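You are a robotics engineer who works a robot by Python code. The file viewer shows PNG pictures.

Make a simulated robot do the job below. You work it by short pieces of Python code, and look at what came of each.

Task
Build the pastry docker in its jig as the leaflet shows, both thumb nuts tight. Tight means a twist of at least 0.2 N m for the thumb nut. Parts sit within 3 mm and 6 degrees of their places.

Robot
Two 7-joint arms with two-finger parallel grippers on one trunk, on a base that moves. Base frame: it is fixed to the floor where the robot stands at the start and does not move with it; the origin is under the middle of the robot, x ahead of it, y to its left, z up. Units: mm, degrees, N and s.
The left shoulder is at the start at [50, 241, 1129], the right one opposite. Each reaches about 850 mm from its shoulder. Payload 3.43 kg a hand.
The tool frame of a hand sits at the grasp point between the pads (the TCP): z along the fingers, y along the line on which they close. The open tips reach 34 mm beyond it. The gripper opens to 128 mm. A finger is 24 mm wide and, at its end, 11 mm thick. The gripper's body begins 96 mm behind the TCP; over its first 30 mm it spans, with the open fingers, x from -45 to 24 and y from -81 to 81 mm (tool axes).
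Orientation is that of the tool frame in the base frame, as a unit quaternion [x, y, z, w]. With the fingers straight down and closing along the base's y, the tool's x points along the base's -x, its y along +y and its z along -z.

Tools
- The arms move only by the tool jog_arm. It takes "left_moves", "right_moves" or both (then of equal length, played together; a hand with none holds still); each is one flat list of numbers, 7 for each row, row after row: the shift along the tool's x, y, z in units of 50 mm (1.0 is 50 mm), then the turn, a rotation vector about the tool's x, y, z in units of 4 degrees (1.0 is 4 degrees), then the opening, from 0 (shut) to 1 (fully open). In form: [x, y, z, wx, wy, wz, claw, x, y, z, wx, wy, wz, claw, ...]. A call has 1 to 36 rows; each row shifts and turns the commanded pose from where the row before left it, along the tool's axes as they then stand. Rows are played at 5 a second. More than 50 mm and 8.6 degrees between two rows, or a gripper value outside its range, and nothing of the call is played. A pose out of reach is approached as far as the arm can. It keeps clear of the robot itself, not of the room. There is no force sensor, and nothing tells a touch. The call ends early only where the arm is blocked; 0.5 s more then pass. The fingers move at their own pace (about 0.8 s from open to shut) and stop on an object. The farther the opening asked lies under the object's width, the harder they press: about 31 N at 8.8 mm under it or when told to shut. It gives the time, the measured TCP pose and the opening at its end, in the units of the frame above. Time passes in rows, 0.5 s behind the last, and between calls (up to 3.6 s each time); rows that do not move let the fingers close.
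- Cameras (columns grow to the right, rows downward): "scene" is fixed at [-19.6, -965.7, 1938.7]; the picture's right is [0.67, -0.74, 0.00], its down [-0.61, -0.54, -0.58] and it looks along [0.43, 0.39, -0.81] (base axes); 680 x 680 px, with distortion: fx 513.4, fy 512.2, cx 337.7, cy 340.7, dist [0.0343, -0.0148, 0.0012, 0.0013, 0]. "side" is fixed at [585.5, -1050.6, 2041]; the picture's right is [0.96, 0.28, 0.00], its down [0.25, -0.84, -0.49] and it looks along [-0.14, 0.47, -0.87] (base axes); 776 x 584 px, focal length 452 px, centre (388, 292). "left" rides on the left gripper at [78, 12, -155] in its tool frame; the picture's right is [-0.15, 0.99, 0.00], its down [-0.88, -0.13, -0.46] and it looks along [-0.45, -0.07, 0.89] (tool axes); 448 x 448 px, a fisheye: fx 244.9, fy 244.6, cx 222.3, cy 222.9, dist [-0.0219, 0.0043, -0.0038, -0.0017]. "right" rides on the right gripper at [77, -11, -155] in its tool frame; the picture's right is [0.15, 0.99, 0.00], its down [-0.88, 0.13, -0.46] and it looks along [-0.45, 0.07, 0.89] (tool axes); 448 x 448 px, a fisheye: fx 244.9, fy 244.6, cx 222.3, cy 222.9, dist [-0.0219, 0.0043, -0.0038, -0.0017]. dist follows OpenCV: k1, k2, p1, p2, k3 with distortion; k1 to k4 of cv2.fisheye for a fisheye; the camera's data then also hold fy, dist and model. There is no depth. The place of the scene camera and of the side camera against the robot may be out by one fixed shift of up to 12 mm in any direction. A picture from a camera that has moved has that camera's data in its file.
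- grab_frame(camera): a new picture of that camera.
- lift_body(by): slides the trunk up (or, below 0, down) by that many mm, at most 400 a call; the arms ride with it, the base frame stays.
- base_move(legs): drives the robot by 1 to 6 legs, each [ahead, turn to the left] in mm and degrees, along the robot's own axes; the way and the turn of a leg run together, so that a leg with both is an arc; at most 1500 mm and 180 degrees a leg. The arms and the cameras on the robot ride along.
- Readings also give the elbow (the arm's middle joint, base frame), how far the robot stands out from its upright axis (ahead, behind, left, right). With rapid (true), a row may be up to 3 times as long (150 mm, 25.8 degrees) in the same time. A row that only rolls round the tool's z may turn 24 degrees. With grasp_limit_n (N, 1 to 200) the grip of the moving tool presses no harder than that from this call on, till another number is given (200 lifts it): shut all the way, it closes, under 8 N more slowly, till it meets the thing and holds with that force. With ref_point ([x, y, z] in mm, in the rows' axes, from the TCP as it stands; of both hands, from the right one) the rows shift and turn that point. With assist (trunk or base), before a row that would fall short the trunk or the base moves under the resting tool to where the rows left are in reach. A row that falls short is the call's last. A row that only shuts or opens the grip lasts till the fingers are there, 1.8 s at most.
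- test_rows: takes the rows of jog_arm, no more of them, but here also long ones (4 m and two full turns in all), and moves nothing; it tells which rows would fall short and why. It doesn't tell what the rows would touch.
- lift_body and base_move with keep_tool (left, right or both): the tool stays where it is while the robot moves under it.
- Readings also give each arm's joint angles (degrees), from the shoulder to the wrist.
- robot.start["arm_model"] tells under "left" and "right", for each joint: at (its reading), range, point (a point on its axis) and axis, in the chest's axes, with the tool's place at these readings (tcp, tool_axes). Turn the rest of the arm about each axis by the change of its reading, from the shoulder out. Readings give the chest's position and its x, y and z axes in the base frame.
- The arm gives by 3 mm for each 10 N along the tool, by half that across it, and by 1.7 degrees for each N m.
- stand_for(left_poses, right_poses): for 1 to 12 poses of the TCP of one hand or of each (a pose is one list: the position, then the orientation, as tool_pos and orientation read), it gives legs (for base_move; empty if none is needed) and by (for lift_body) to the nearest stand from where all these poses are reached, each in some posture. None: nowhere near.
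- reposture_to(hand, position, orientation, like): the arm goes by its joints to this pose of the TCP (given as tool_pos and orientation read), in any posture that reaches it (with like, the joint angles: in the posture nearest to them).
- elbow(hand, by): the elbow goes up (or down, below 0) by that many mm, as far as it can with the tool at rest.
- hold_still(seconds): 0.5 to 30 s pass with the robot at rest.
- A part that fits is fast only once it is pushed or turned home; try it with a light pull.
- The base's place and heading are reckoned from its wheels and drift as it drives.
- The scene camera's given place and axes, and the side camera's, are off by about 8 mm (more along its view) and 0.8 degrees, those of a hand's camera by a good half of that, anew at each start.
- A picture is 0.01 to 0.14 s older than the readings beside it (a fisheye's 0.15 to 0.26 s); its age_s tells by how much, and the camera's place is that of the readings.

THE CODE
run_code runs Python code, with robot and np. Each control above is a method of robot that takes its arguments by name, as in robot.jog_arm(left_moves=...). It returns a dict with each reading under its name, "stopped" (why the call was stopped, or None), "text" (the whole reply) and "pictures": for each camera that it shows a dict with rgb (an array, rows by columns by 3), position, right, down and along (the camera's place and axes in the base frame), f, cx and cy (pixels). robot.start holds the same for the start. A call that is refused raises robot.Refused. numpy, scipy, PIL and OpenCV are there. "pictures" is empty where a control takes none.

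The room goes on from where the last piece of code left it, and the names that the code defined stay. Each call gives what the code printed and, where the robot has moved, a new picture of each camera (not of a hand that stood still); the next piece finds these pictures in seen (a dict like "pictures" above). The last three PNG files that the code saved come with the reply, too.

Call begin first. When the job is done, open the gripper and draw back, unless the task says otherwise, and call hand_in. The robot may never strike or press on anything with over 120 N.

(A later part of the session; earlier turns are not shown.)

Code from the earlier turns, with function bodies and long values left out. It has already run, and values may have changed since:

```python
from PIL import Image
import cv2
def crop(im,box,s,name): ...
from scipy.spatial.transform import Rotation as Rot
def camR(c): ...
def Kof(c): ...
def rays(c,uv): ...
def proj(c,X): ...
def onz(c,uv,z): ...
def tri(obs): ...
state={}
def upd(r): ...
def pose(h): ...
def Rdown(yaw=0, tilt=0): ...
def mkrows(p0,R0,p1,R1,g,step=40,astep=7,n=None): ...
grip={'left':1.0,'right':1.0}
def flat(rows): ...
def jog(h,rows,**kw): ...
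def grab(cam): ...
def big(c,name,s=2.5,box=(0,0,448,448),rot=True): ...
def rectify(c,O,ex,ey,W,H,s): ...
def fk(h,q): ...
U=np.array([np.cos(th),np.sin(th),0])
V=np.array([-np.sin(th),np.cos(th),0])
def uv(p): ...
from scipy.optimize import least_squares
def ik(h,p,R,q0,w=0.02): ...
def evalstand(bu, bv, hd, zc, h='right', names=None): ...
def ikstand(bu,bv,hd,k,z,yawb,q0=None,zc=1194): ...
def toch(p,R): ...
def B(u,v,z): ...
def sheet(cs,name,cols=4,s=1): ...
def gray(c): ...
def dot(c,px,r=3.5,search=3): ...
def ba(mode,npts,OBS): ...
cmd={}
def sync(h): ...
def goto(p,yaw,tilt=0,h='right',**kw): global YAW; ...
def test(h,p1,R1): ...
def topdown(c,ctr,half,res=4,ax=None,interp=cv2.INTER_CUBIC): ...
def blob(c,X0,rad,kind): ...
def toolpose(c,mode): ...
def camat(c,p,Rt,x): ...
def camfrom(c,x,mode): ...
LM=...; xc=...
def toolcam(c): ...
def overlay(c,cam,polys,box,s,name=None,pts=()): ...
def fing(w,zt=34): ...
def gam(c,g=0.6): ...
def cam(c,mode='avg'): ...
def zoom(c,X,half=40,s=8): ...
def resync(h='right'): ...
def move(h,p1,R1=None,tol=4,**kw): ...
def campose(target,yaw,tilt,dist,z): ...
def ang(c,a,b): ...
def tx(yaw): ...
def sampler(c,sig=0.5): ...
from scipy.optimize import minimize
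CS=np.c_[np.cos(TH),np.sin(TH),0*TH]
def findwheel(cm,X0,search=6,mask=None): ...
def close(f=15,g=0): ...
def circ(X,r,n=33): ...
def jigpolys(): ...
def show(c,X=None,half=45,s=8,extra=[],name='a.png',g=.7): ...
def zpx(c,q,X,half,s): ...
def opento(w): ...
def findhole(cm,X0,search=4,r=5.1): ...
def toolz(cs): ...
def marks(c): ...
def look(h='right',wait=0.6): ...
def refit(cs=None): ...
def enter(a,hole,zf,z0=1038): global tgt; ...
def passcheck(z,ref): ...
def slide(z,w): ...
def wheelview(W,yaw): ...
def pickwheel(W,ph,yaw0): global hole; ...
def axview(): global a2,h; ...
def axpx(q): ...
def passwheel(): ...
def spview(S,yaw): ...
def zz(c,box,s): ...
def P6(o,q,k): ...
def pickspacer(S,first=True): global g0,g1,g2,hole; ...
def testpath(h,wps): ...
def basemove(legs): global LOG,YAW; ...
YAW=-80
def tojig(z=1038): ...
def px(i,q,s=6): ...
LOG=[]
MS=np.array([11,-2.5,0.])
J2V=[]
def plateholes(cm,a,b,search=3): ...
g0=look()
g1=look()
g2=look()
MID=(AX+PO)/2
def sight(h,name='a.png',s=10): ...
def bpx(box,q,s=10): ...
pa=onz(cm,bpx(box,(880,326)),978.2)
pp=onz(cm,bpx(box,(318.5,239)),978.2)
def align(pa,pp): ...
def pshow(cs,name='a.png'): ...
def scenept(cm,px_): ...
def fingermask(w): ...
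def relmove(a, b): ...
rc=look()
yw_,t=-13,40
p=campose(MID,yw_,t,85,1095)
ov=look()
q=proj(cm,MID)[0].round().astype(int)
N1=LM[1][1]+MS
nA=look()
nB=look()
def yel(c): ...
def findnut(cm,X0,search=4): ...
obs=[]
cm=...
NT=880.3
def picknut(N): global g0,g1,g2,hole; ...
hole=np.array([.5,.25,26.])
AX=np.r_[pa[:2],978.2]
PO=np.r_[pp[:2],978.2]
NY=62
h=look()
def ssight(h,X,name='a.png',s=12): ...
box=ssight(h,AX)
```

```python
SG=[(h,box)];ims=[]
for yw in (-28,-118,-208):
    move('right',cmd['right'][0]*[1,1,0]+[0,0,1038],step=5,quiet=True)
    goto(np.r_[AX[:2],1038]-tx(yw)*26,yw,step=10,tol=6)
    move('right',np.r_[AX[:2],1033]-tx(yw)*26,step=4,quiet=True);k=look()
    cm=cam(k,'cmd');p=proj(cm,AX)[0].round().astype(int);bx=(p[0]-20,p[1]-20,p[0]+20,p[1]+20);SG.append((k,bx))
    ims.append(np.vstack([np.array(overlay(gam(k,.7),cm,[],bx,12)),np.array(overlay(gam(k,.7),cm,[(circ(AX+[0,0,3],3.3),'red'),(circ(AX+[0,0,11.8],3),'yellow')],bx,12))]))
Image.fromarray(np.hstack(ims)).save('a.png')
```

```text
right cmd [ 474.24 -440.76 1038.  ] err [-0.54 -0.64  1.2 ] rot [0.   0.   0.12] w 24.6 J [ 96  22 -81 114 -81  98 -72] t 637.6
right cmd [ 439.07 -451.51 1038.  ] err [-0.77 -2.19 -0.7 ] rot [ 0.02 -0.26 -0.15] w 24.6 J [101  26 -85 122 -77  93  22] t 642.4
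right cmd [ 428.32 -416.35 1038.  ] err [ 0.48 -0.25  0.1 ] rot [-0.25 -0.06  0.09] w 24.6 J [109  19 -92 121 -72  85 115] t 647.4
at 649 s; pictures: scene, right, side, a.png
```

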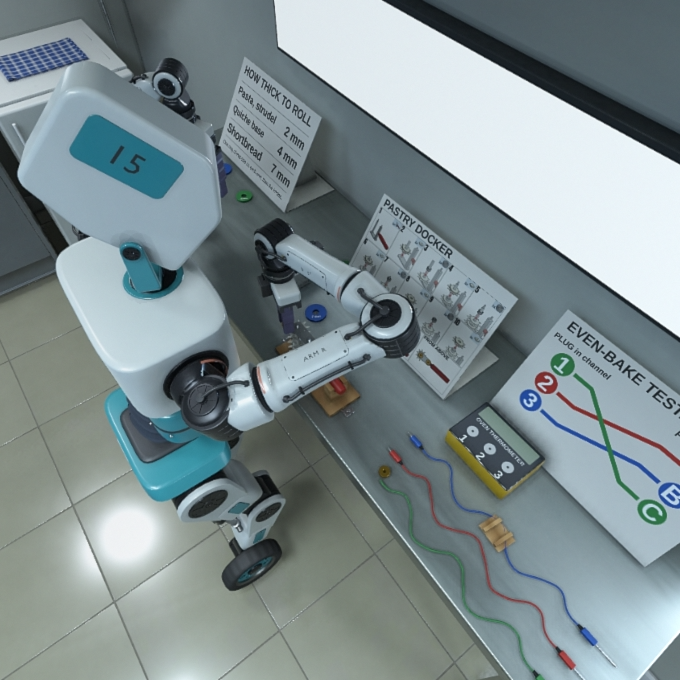

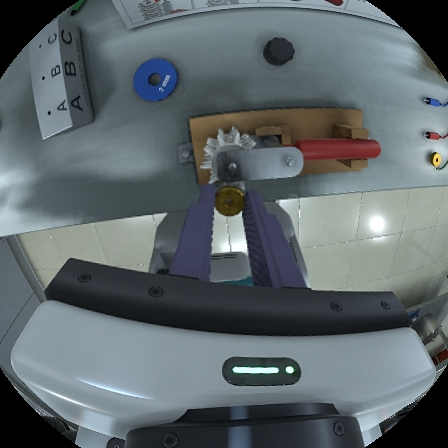

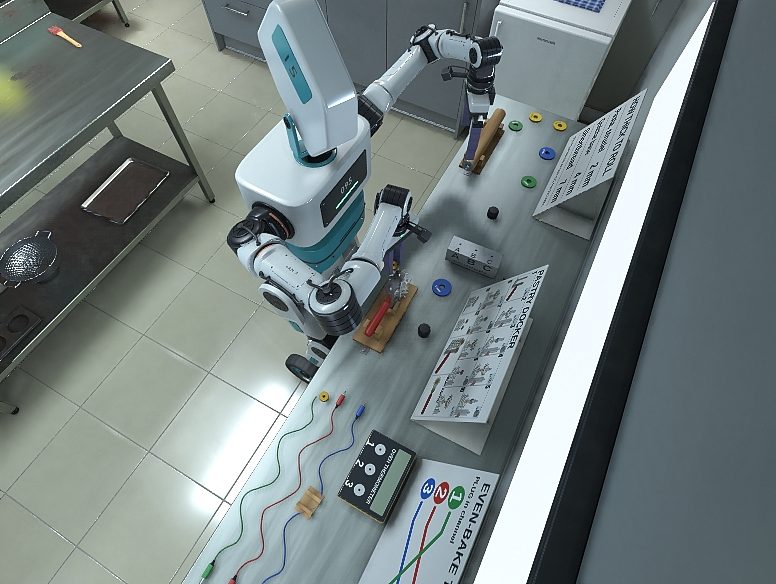

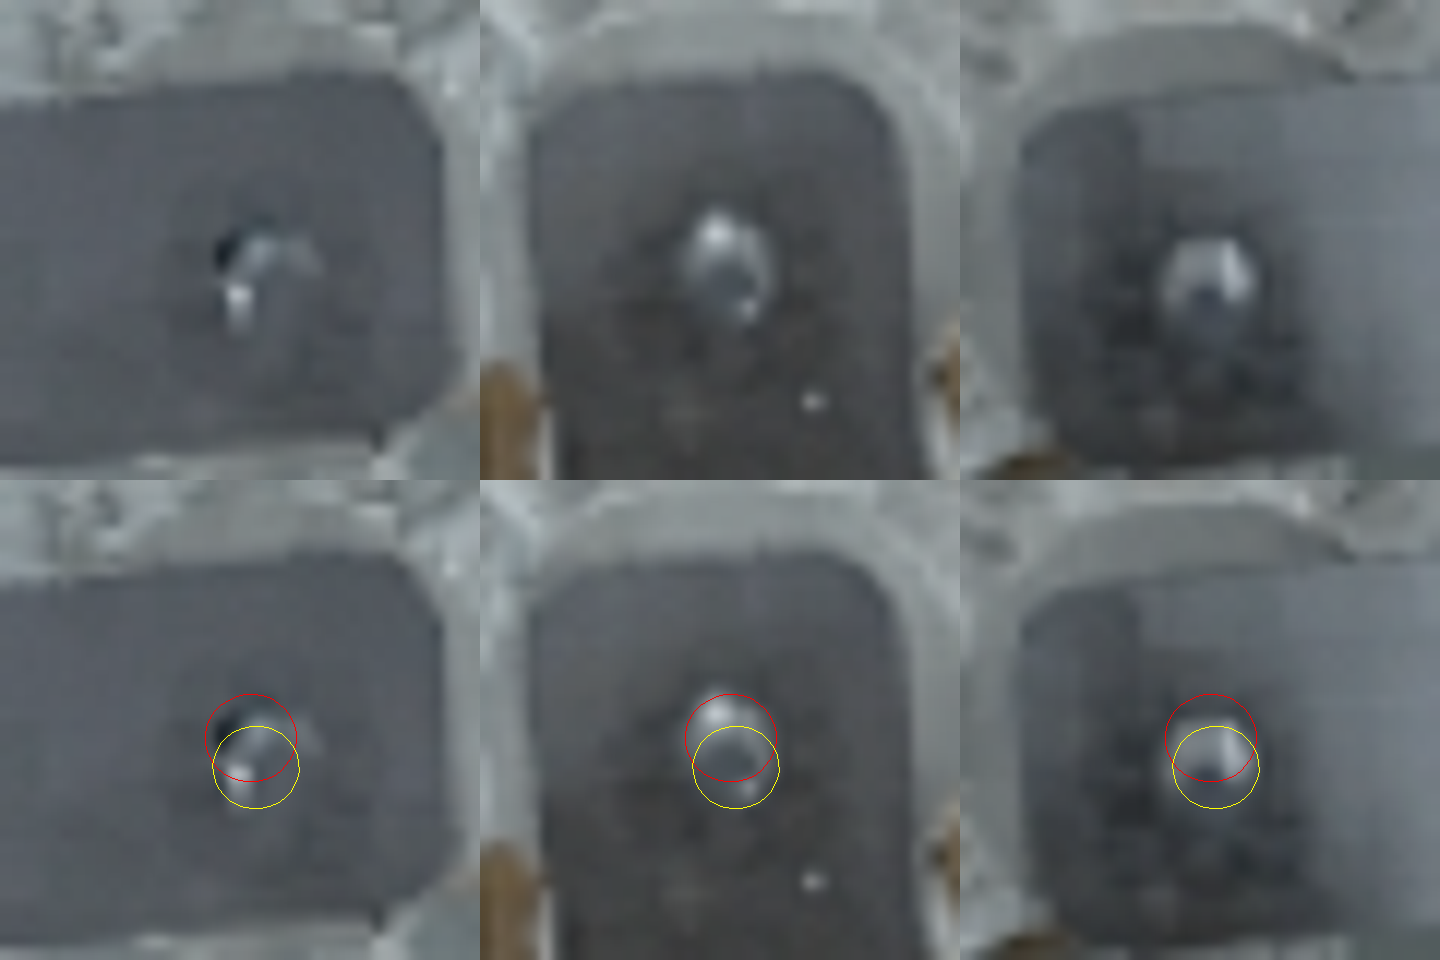

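```python
EB=np.array([-.7,.35,0])
ST0=AX+[.05,.87,0];hp=hole-EB
BC=np.array(state['chest position'])
_sp=scenept
def scenept(cm,px_):
    X,ok=_sp(cm,px_);d=rays(cm,px_);o=cm['position']
    fl=((X@U)<420)&(d[:,2]<-.35);t=-o[2]/np.minimum(d[:,2],-1e-3);F=o+d*t[:,None]
    dist=np.min([np.linalg.norm((o+d*t[:,None]*s)[:,:2]-BC[:2],axis=1) for s in np.linspace(0,1,12)],0)
    fl&=(np.linalg.norm(F[:,:2]-BC[:2],axis=1)>330)&(abs((F-BC)@V)>330)&((F@U)>-500)
    X[fl]=F[fl];return X,ok|fl
def relmove(a,b):
    ca=cam(a,'cmd');ga=cv2.cvtColor(a['rgb'],cv2.COLOR_RGB2GRAY).astype(np.float32);gb=cv2.cvtColor(b['rgb'],cv2.COLOR_RGB2GRAY).astype(np.float32)
    def hp_(g): g=np.log(g+15);return np.clip(128+220*(cv2.GaussianBlur(g,(0,0),.7)-cv2.GaussianBlur(g,(0,0),4)),0,255).astype(np.uint8)
    ga,gb=hp_(ga),hp_(gb)
    p=cv2.goodFeaturesToTrack(ga,400,0.015,5,mask=1-fingermask(max(a['w'],b['w']))).reshape(-1,2)
    X,ok=scenept(ca,p);p=p[ok];X=X[ok];g=proj(cam(b,'cmd'),X).astype(np.float32)
    q,st,er=cv2.calcOpticalFlowPyrLK(ga,gb,p.astype(np.float32),g.copy(),winSize=(13,13),maxLevel=1,flags=cv2.OPTFLOW_USE_INITIAL_FLOW)
    k=st.ravel()>0;X=X[k];q=q[k]
    f=lambda x:np.r_[(proj(camat(b,b['cp']+x[:3],Rot.from_rotvec(x[3:],degrees=True).as_matrix()@b['cR'],xc),X)-q).ravel()/.15,x[3:5]/.15]
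    s=least_squares(f,np.zeros(6),loss='cauchy');return s.x,len(X),round(float(np.median(abs(s.fun))*.15),2)
def at(yaw,z): return np.r_[(ST0-Rdown(yaw)@hp)[:2],z]
move('right',cmd['right'][0]*[1,1,0]+[0,0,1038],step=5,quiet=True)
goto(at(NY,1038),NY,step=10,tol=6)
move('right',at(NY,1032),step=3,quiet=True);move('right',at(NY,1030),step=1.3,quiet=True);n0=look();cs_=[n0]
for z in (1028,1026,1024,1022):
    move('right',at(NY,z),step=1,quiet=True,tol=7);k=look();cs_.append(k);x=relmove(n0,k);print(z,x,toolpose(k,'avg')[0]-k['cp'])
    if x[0][2]>1.2: break
def nshow(cs,name='a.png',box=(195,165,265,235),s=5):
    I=[np.array(overlay(gam(k,.7),toolcam(k),[],box,s)) for k in cs]
    while len(I)%4 and len(I)>4: I.append(I[0]*0)
    Image.fromarray(np.vstack([np.hstack(I[i:i+4]) for i in range(0,len(I),4)])).save(name)
nshow(cs_[-4:])
```

```text
right cmd [ 451.81 -426.58 1038.  ] err [-0.11 -0.62  0.  ] rot [-0.2  -0.12  0.26] w 24.6 J [  92   19  -78  117  -82  100 -157] t 657.7
1028 (array([-0.19,  0.4 , -0.37, -0.09, -0.04, -0.04]), 179, 0.05) [0.   0.03 0.44]
1026 (array([-0.45,  0.38, -0.93, -0.11, -0.17, -0.02]), 179, 0.07) [-0.35 -0.22  0.5 ]
1024 (array([-0.32,  0.59, -0.53, -0.16, -0.19, -0.07]), 179, 0.07) [ 0.28 -0.32  0.72]
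1022 (array([-0.57,  0.72, -0.56, -0.19, -0.29, -0.07]), 179, 0.08) [-0.21 -0.6   0.62]
at 665 s; pictures: scene, right, side, a.png
```

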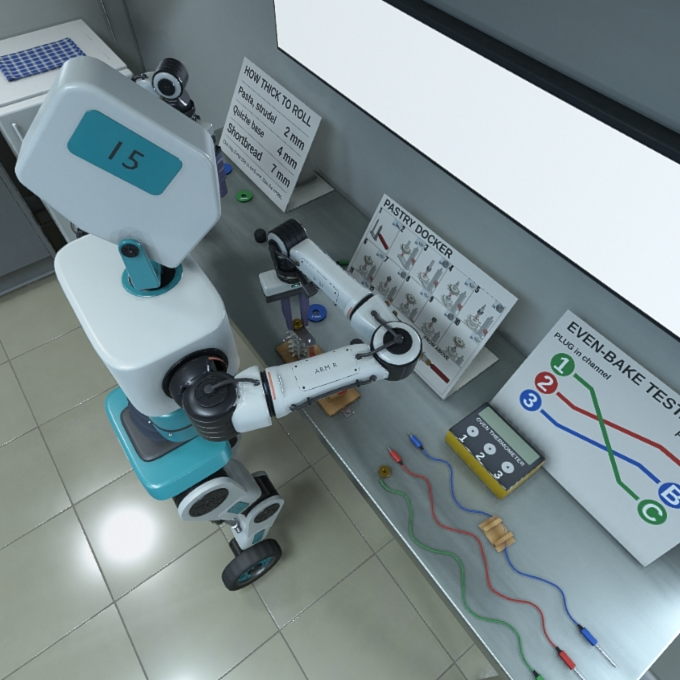

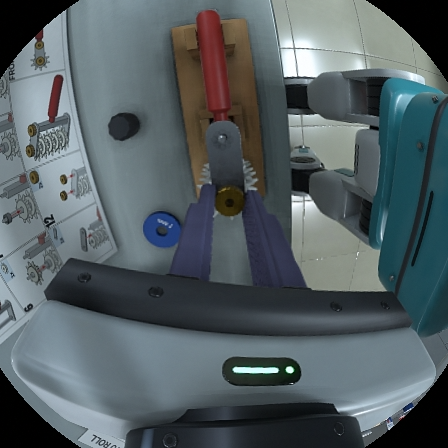

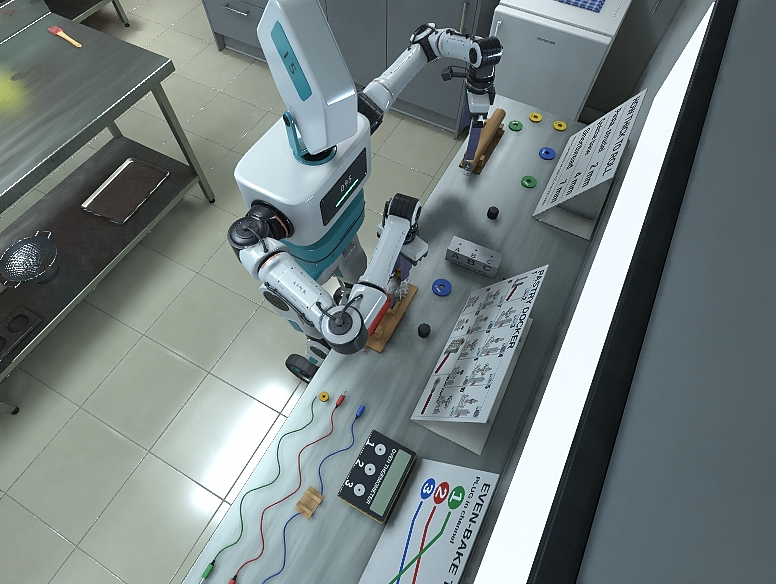

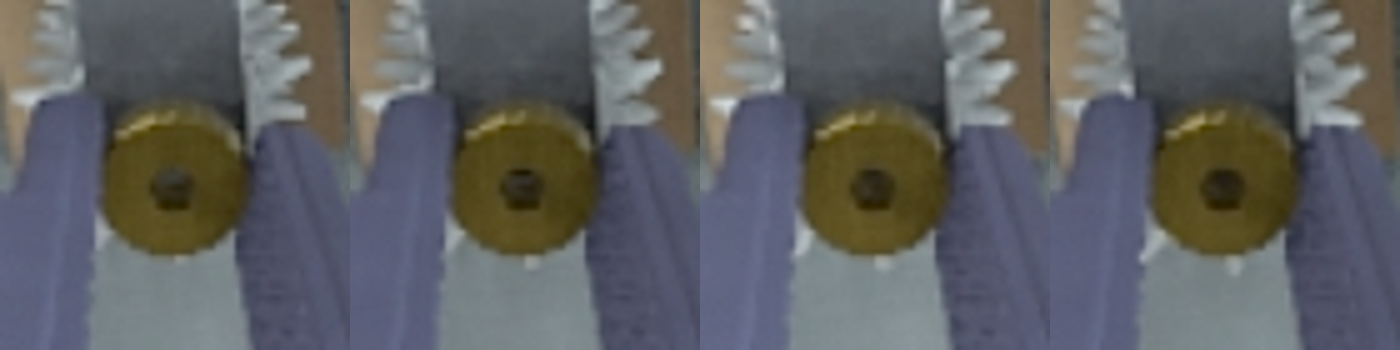

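```python
for z in (1021,1020,1019,1018,1017,1016):
    move('right',at(NY,z),step=1,quiet=True,tol=7);k=look();cs_.append(k);x=relmove(n0,k);print(z,x,toolpose(k,'avg')[0]-k['cp'],findnut(toolcam(k),hole,2)[0])
    if x[0][2]>0.9: break
nshow(cs_[-4:])
```

```text
1021 (array([-0.51,  0.67,  0.57, -0.18, -0.27, -0.06]), 179, 0.08) [-0.28 -0.61  1.63] [ 0.06  0.49 26.  ]
1020 (array([-0.69,  0.64,  1.44, -0.19, -0.34, -0.05]), 179, 0.09) [-0.3  -0.61  2.58] [ 0.08  0.48 26.  ]
at 667 s; pictures: scene, side, a.png
```

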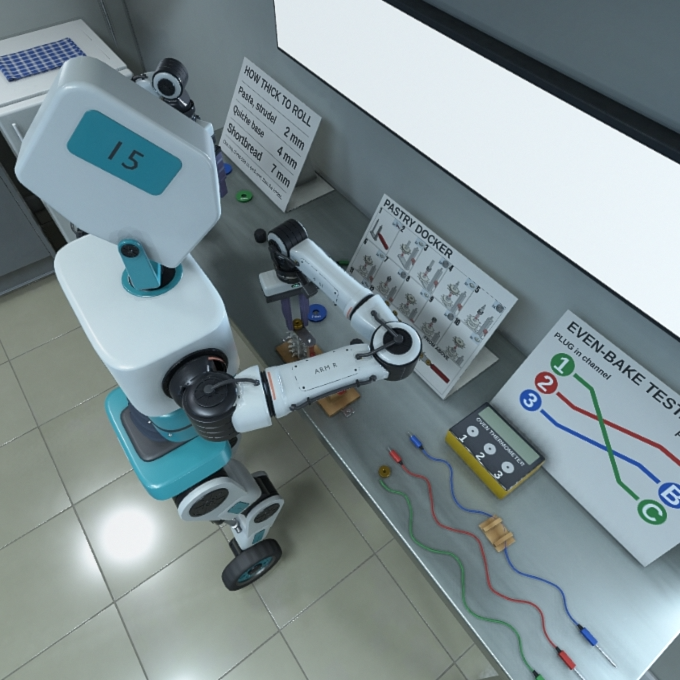

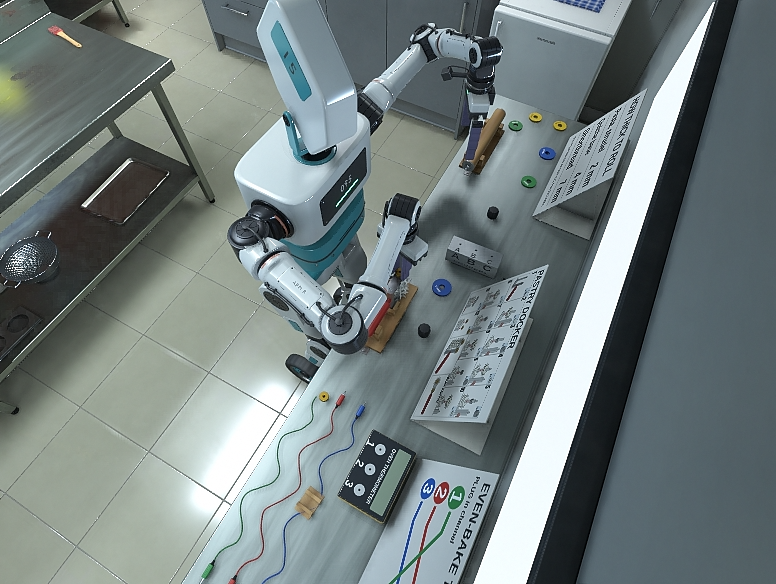

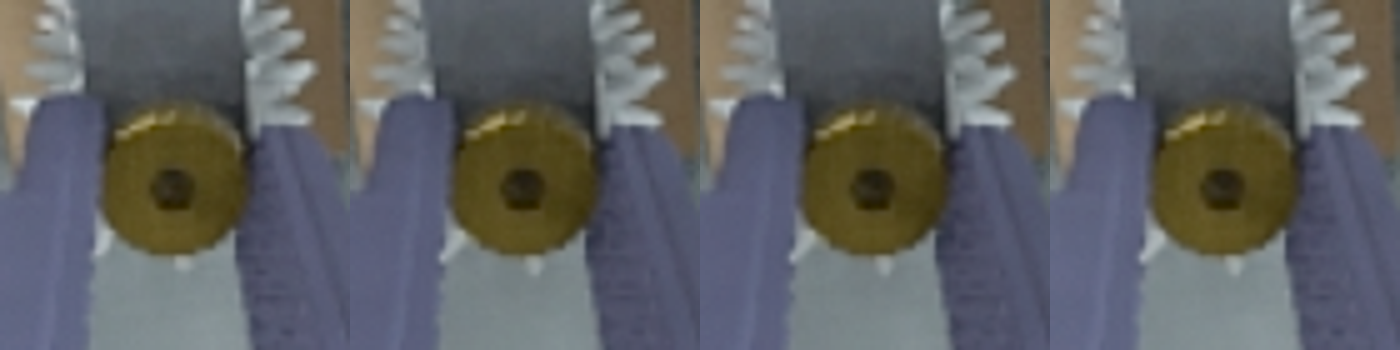

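```python
def turn(y1,z1,h_=None,dstep=8,quiet=False):
    global YAW
    y0=YAW;z0=cmd['right'][0][2];n=int(np.ceil(abs(y1-y0)/dstep));rows=[];p,R=cmd['right']
    for i in range(1,n+1):
        y=y0+(y1-y0)*i/n;p2=at(y,z0+(z1-z0)*i/n);R2=Rdown(y)
        rows+=mkrows(p,R,p2,R2,grip['right'],n=1);p,R=p2,R2
    r=jog('right',rows);cmd['right']=(p,R);YAW=y1
    k=look();pp_,RR=toolpose(k,'avg');e=Rot.from_matrix(RR@R.T).as_rotvec(degrees=True)
    if not quiet: print('yaw',y1,'z',round(z1,2),'act z',round(pp_[2],2),'dxy',(pp_-p)[:2],'rot',e,'w',k['w'],'J7',state['right_joint angles'][6],'nut',findnut(toolcam(k),hole,2)[0][:2])
    if r['stopped'] or abs(e[2])>3 or np.linalg.norm(pp_-p)>5: print(r['text'][-900:]);raise RuntimeError('halt')
    return k
move('right',at(NY,1020.8),quiet=True,tol=7)
cs_=[]
for i in range(1,5): cs_.append(turn(NY-78*i,1020.8-.25*i))
nshow(cs_,box=(180,150,280,250),s=3.5)
```

```text
yaw -16 z 1020.55 act z 1022.08 dxy [-0.23 -0.36] rot [-0.13 -0.   -0.15] w 24.6 J7 -78.8 nut [0.44 0.59]
yaw -94 z 1020.3 act z 1023.0 dxy [-1.32 -0.56] rot [0.08 0.09 0.07] w 24.6 J7 -1.6 nut [0.59 0.61]
yaw -172 z 1020.05 act z 1021.82 dxy [-0.51  1.22] rot [ 0.12 -0.1  -0.27] w 24.6 J7 76.4 nut [0.27 0.87]
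yaw -250 z 1019.8 act z 1021.55 dxy [ 0.29 -0.54] rot [ 0.21 -0.14 -0.06] w 24.6 J7 152.7 nut [-0.11  0.44]
at 679 s; pictures: scene, right, side, a.png
```

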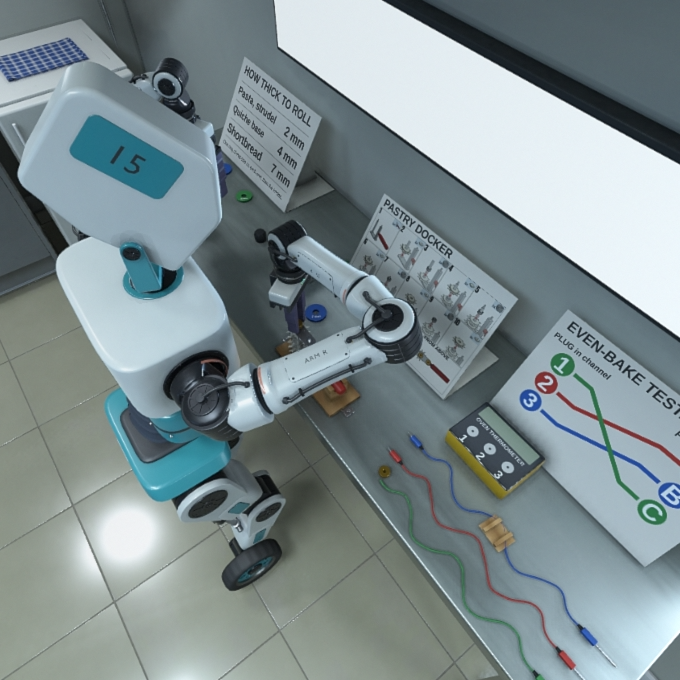

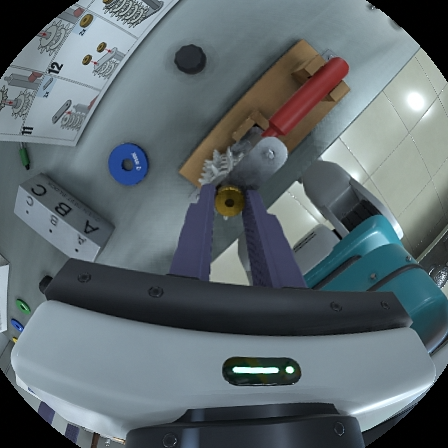

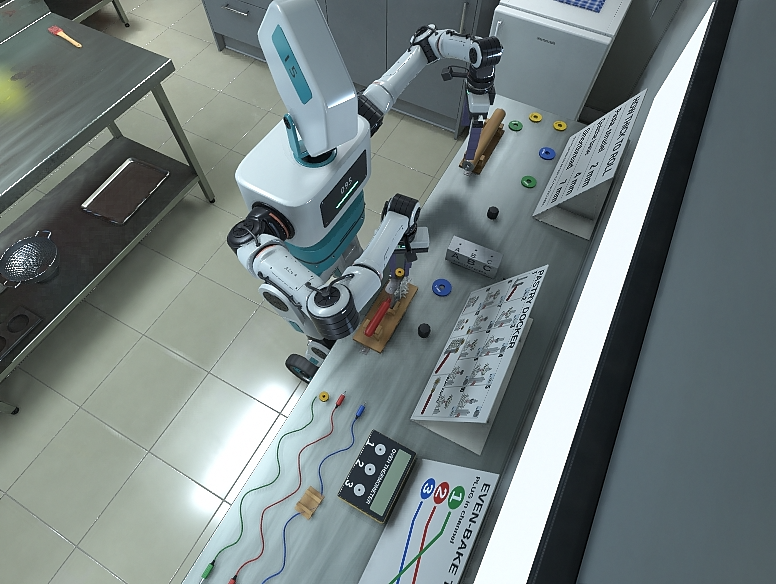

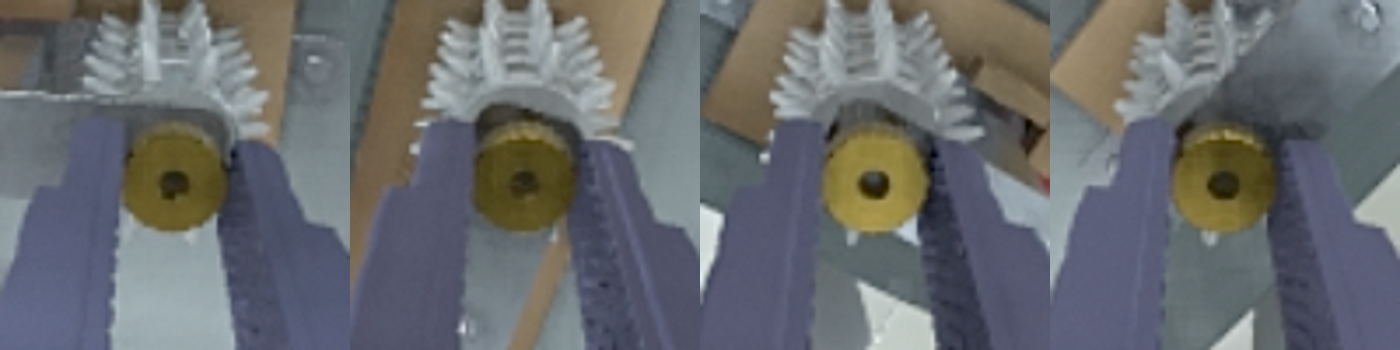

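```python
def rollback(y1):
    global YAW
    n=int(np.ceil(abs(y1-YAW)/20));a=-(y1-YAW)/n
    jog('right',[[0,0,0,0,0,a/4,grip['right']]]*n);cmd['right']=(cmd['right'][0],Rdown(y1));YAW=y1
    p,R=pose('right');assert np.degrees(Rot.from_matrix(R@cmd['right'][1].T).magnitude())<2.5
ZN=1021.0  # commanded height at which the grip is free of load
move('right',at(YAW,ZN),quiet=True,tol=7);a=look()
opento(37);b=look();print('release',relmove(a,b),findnut(toolcam(b),hole,2))
hp=np.zeros(3);move('right',at(YAW,ZN),quiet=True,tol=7)
NY=68
rollback(NY);k=look();print('open',findnut(toolcam(k),hole,3),toolpose(k,'avg')[0]-k['cp'],state['right_joint angles'])
nshow([a,b,k],box=(180,150,280,250),s=4.5)
```

```text
width 36.9
release (array([ 0.19,  0.01,  0.93, -0.01,  0.05, -0.01]), 96, 0.04) (array([ 0.75,  0.04, 26.  ]), np.float64(12.92243853255423))
open (array([ 0.11,  0.07, 26.  ]), np.float64(11.533255911569812)) [-0.86  0.54  1.96] [90.0, 19.1, -77.7, 118.1, -84.5, 100.9, -162.1]
at 687 s; pictures: scene, right, side, a.png
```

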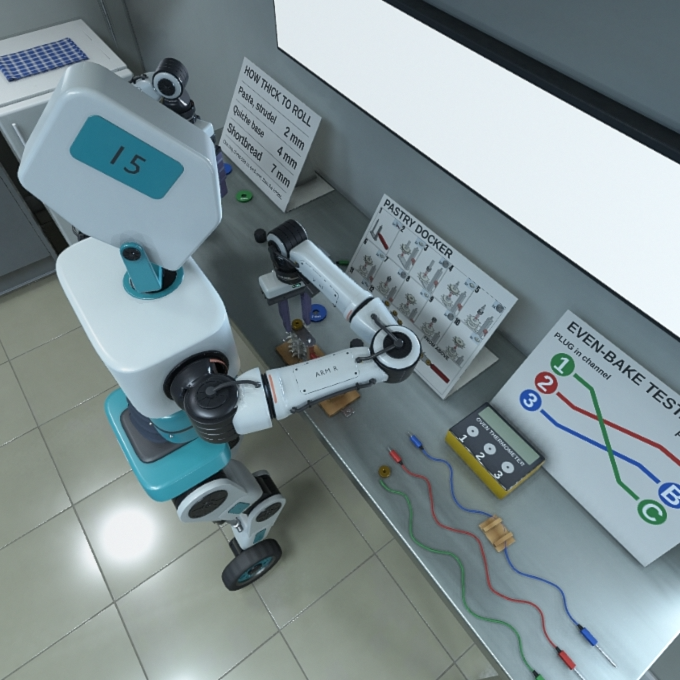

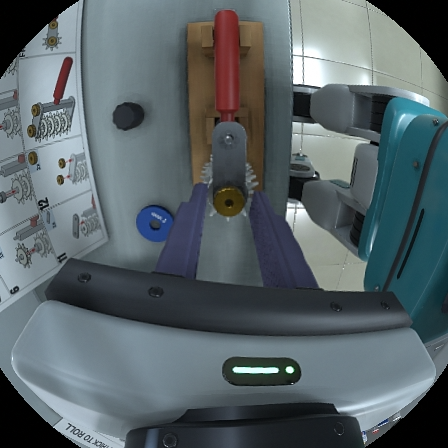

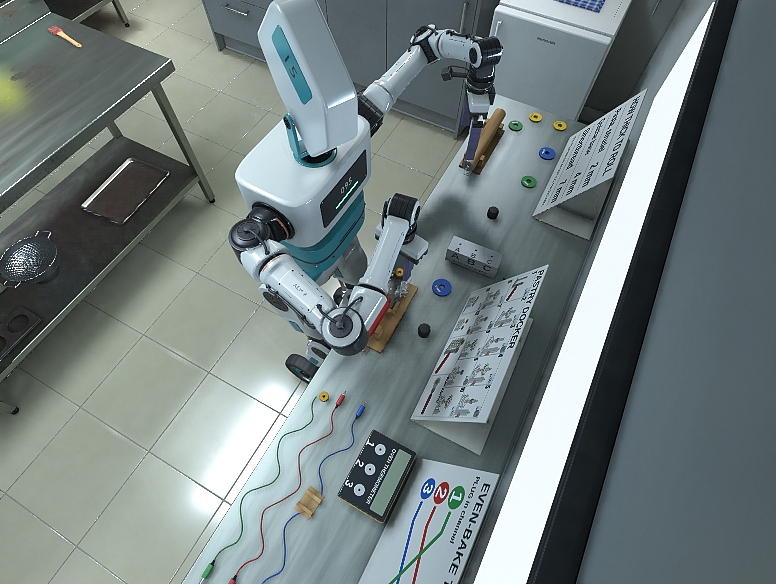

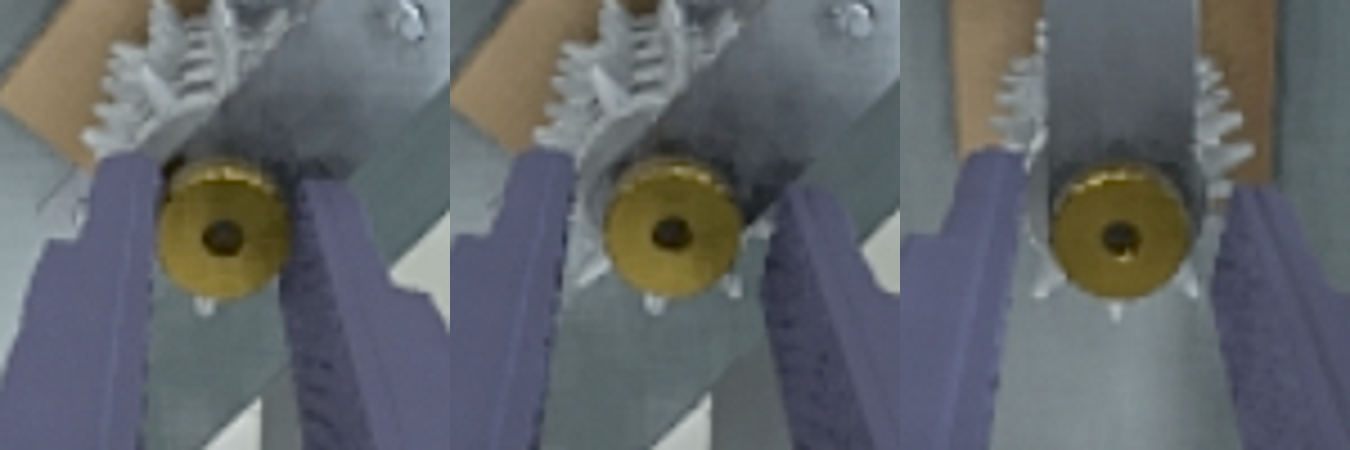

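```python
def stroke(z0,dz,f=20,y1=-258,n=4):
    move('right',at(YAW,z0),quiet=True,tol=7);o=look();print('start: nut',findnut(toolcam(o),hole,3)[0],'act z',toolpose(o,'avg')[0][2])
    close(f);y0=YAW
    for i in range(1,n+1): a=turn(y0+(y1-y0)*i/n,z0-dz*i/n)
    opento(37);b=look();x=relmove(a,b);print('release',x,'-> twist N m %.2f'%(-x[0][5]/1.7),'nut',findnut(toolcam(b),hole,3)[0])
    return o,a,b
o,a,b=stroke(1019.8,1.2)
nshow([o,a,b],box=(180,150,280,250),s=4.5)
```

```text
start: nut [-0.36  0.31 26.  ] act z 1021.9824868419873
width 24.6
yaw -13.5 z 1019.5 act z 1021.61 dxy [-1.06 -0.47] rot [-0.24 -0.09  0.39] w 24.6 J7 -81.4 nut [-0.3   0.31]
yaw -95.0 z 1019.2 act z 1020.9 dxy [-1.04  0.03] rot [-0.    0.17  0.16] w 24.6 J7 -0.5 nut [-0.15  0.54]
yaw -176.5 z 1018.9 act z 1020.56 dxy [-0.49 -0.1 ] rot [0.04 0.21 0.29] w 24.6 J7 79.7 nut [-0.35  0.83]
yaw -258.0 z 1018.6 act z 1020.7 dxy [-0.47 -0.69] rot [ 0.2  -0.21  0.22] w 24.6 J7 160.0 nut [-0.35  0.57]
width 36.8
release (array([ 0.02,  0.07,  0.04, -0.  ,  0.02,  0.03]), 129, 0.02) -> twist N m -0.02 nut [-0.22  0.31 26.  ]
at 704 s; pictures: scene, right, side, a.png
```

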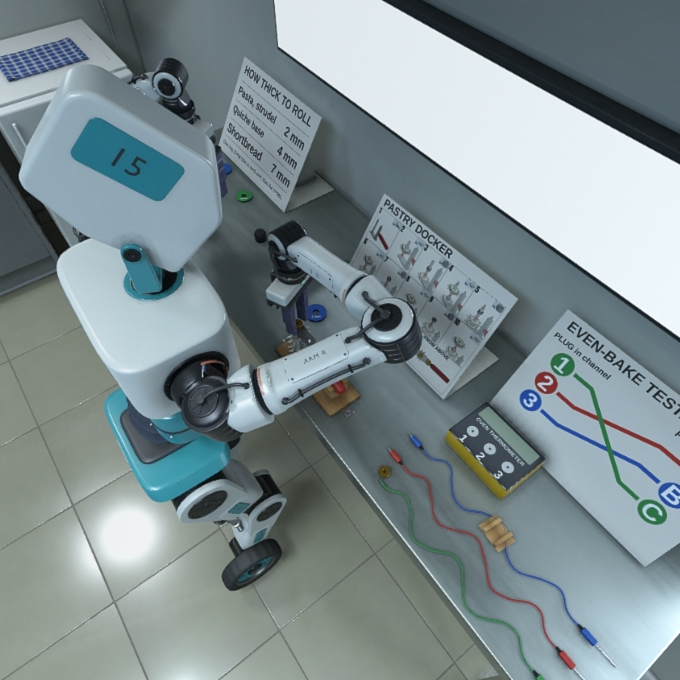

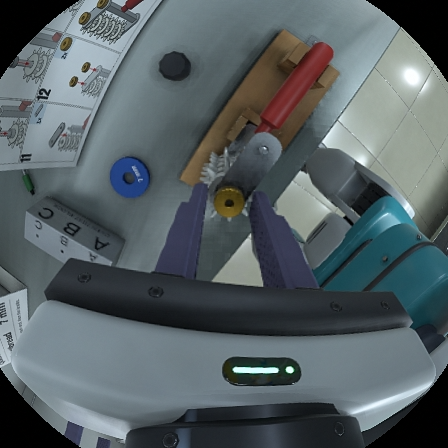

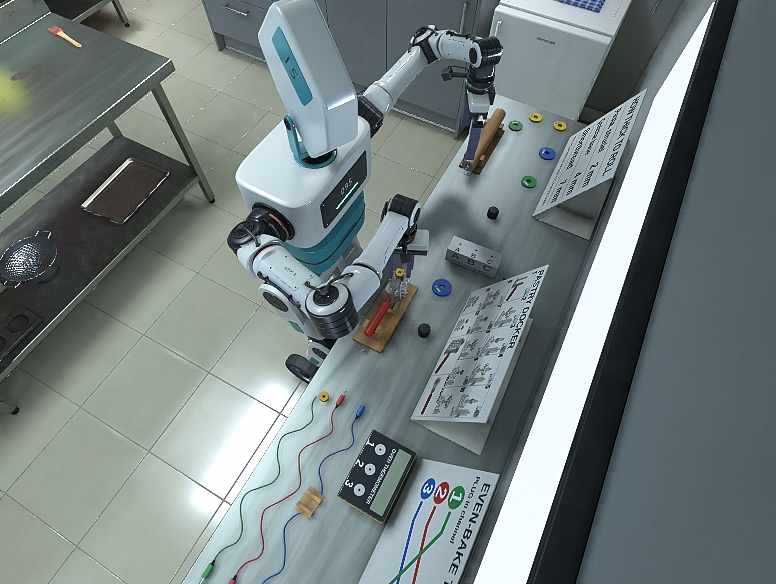

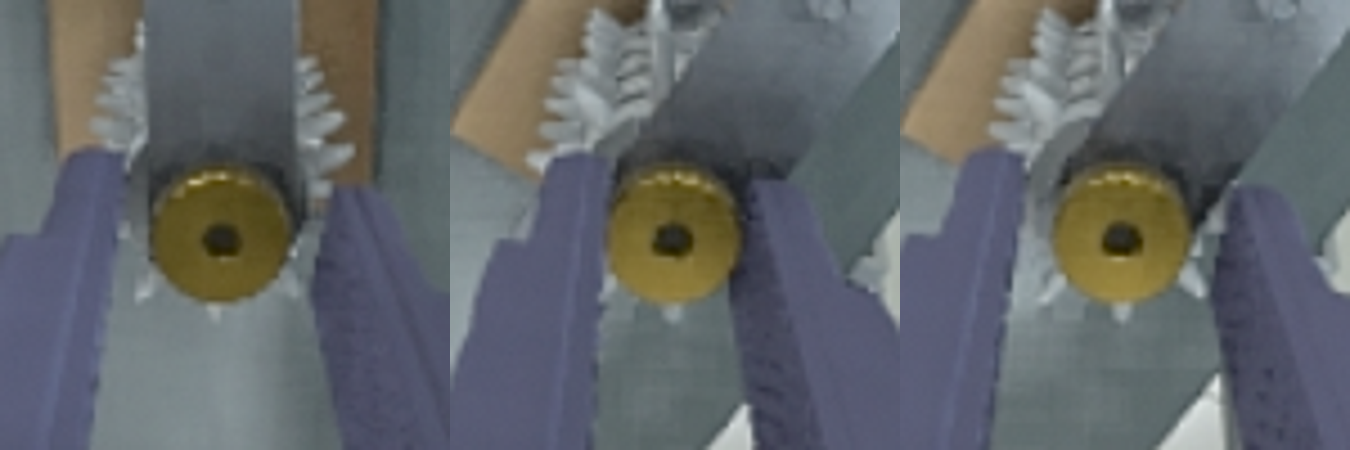

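```python
res=[]
for z0 in (1018.6,1017.4):
    rollback(NY);o,a,b=stroke(z0,1.2);res+=[o,b]
    if abs(relmove(a,b)[0][5])>.15: break
nshow(res,box=(180,150,280,250),s=3.5)
```

```text
start: nut [-0.26  0.33 26.  ] act z 1021.246845472426
width 24.2
yaw -13.5 z 1018.3 act z 1020.4 dxy [-1.22 -0.55] rot [-0.12 -0.21  0.25] w 24.2 J7 -81.7 nut [-0.28  0.49]
yaw -95.0 z 1018.0 act z 1020.32 dxy [-1.15 -0.04] rot [-0.2   0.15  0.16] w 24.2 J7 -0.9 nut [-0.16  0.53]
yaw -176.5 z 1017.7 act z 1021.84 dxy [-0.5   1.17] rot [0.08 0.26 0.15] w 24.2 J7 79.2 nut [-0.41  0.62]
yaw -258.0 z 1017.4 act z 1021.32 dxy [-0.4   0.03] rot [ 0.24 -0.11  0.12] w 24.2 J7 158.9 nut [-0.58  0.44]
width 37.3
release (array([ 0.03, -0.01, -0.  , -0.  ,  0.  ,  0.04]), 135, 0.02) -> twist N m -0.03 nut [-0.53  0.44 26.  ]
start: nut [-0.23  0.53 26.  ] act z 1021.609430565429
width 22.9
yaw -13.5 z 1017.1 act z 1021.37 dxy [-0.4   0.63] rot [0.03 0.08 0.41] w 22.9 J7 -81.8 nut [-0.29  0.29]
yaw -95.0 z 1016.8 act z 1020.79 dxy [-0.47  0.98] rot [0.12 0.05 0.36] w 22.9 J7 -1.2 nut [-0.46  0.64]
yaw -176.5 z 1016.5 act z 1020.75 dxy [0.4  1.01] rot [ 0.12 -0.18  0.28] w 22.9 J7 79.5 nut [-0.59  0.54]
yaw -258.0 z 1016.2 act z 1020.99 dxy [-0.    0.52] rot [-0.03 -0.08  0.26] w 22.9 J7 159.4 nut [-0.58  0.37]
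width 37.4
release (array([-0.66,  0.59,  0.07,  0.01, -0.02,  0.06]), 135, 0.05) -> twist N m -0.04 nut [ 0.    0.17 26.  ]
at 747 s; pictures: scene, side, a.png
```

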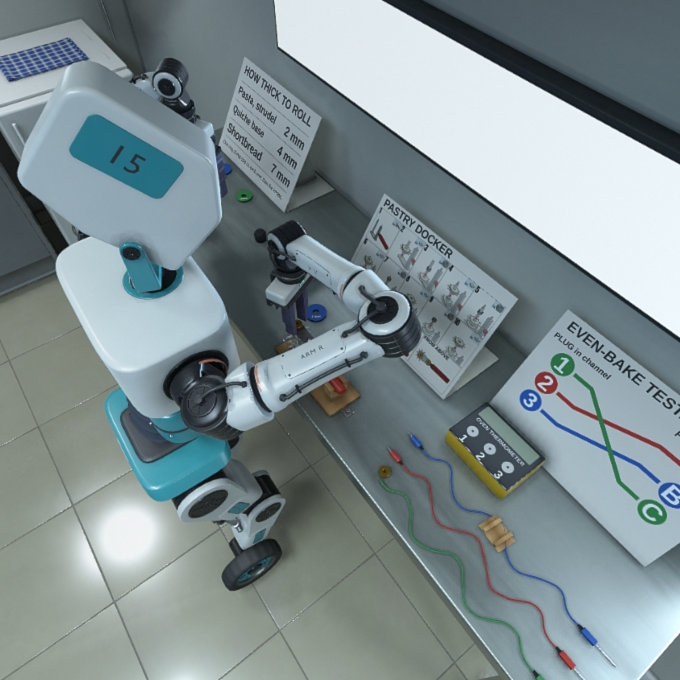

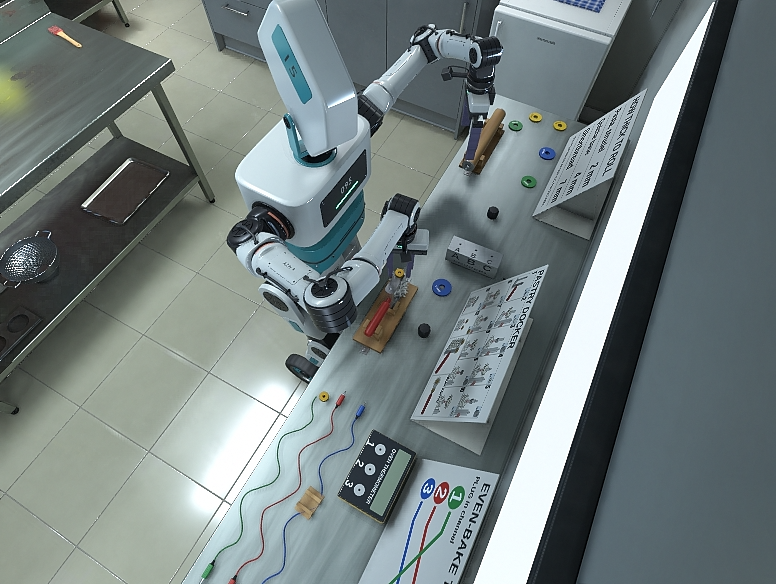

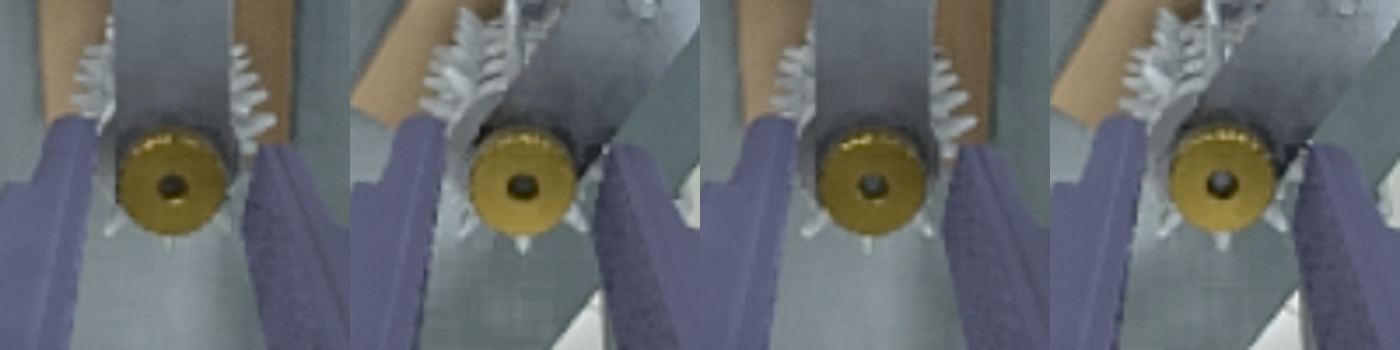

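```python
r=robot.hold_still(seconds=.5);print(r['text']);upd(r)
b=look()
for z in (1018,1021,1025,1030):
    move('right',at(YAW,z),step=2,quiet=True,tol=9);k=look();print(z,relmove(b,k),toolpose(k,'avg')[0]-k['cp'],findnut(toolcam(k),hole+[0,0,z-1016.2],4)[0])
```

```text
time_s: 747.5
left_tool_pos: [535.8, -16.8, 1149.5]
left_orientation: [-0.142, 0.99, -0.001, 0.001]
left_grip_width: 127.9
left_joint angles: [151.0, 81.0, -117.1, 117.0, 114.1, -115.1, 68.9]
left_elbow: [357.2, 185.0, 1248.2]
right_tool_pos: [449.2, -426.9, 1020.7]
right_orientation: [0.779, -0.627, 0.001, 0.0]
right_grip_width: 37.4
right_joint angles: [112.0, 19.7, -99.0, 118.1, -72.3, 79.4, 159.5]
right_elbow: [387.3, -714.7, 1306.6]
trunk travel left (down, up): [-367.0, 34.0]
robot x, y, heading: [146.0, -323.6, -13.3]
stands out: [391.0, 280.0, 609.0, 383.0]
chest position: [144.0, -323.5, 1197.3]
chest axes: [[0.9727, -0.2322, 0.0], [0.2322, 0.9727, 0.0], [0.0, 0.0, 1.0]]
1018 (array([ 0.51, -0.32, -0.67, -0.06, -0.08, -0.1 ]), 127, 0.05) [-1.02 -0.05  4.71] [-0.57  0.57 27.8 ]
1021 (array([ 0.12, -0.29, -1.23,  0.  , -0.07, -0.03]), 127, 0.05) [-0.61  0.02  4.62] [-0.54  0.35 30.8 ]
1025 (array([ 0.06, -0.34, -0.77,  0.02, -0.05, -0.02]), 127, 0.07) [-1.45 -0.12  5.56] [-0.02 -0.02 34.8 ]
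1030 (array([ 0.2 , -0.51, -0.96,  0.09, -0.04,  0.03]), 127, 0.1) [-1.03 -0.29  5.86] [ 0.09  0.21 39.8 ]
at 753 s; pictures: scene, right, side
```

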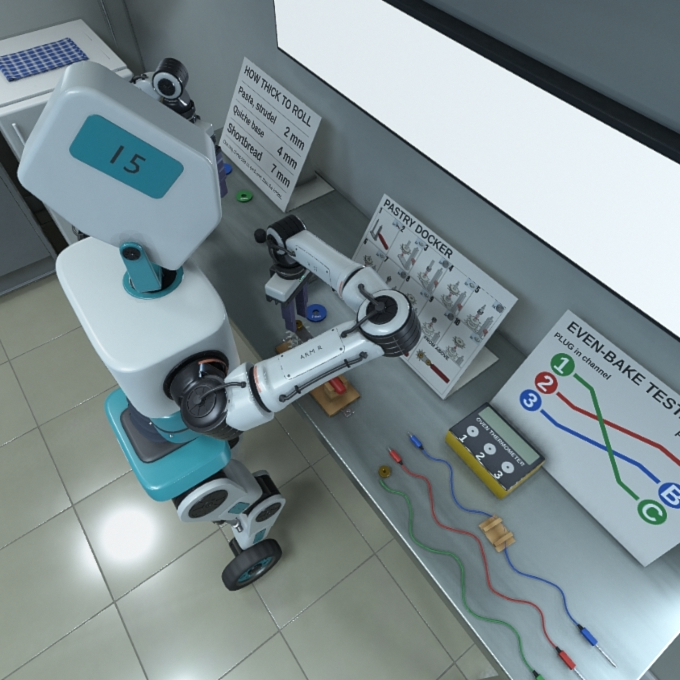

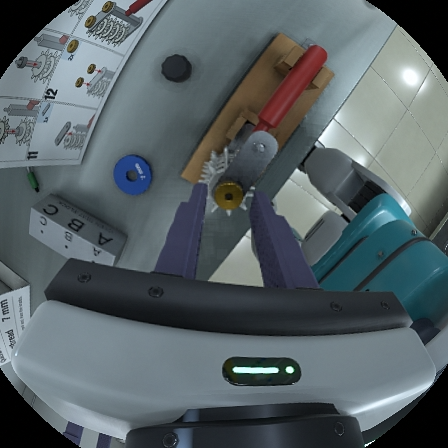

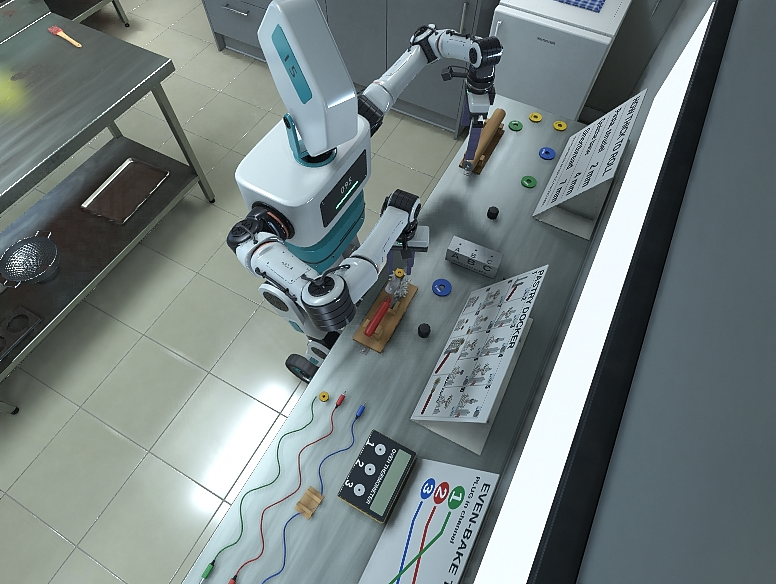

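```python
cs=LOG[-4:];dlt=np.mean([toolpose(k,'avg')[0]-k['cp'] for k in cs],0);print(dlt)
cmd['right']=(cmd['right'][0]+[0,0,dlt[2]],cmd['right'][1]);LOG=[]
move('right',at(YAW,1050),step=8,quiet=True,tol=6)
rollback(-13);opento(100)
def sideview(X,yw=-13,t=52,dist=80,z=1060):
    p=campose(X,yw,t,dist,z);R=Rdown(yw,t);tt=testpath('right',[(p+[0,0,45],R),(p,R)]);print(uv(p),tt)
    assert 'every row' in tt
    goto(p+[0,0,45],yw,t,step=20,tol=6,quiet=True);goto(p,yw,t,step=8,tol=6);k=look()
    goto(p+[0,0,45],yw,t,step=15,tol=6,quiet=True)
    return k
ov=sideview(MID)
cm=cam(ov);q=proj(cm,MID)[0].round().astype(int);bx=(q[0]-110,max(0,q[1]-60),q[0]+110,q[1]+70);print(bx)
overlay(gam(ov,.7),cm,[],bx,6,'a.png')
```

```text
[-1.03 -0.11  5.19]
width 100.4
[ 624.27 -325.5  1022.08] every row is in reach
right cmd [ 535.84 -456.65 1022.08] err [-1.04 -0.45  0.02] rot [ 0.33 -0.08  0.26] w 100.4 J [ 103   14 -106  136 -135  100  -57] t 762.3
(np.int64(120), np.int64(18), np.int64(340), np.int64(148))
at 764 s; pictures: scene, right, side, a.png
```

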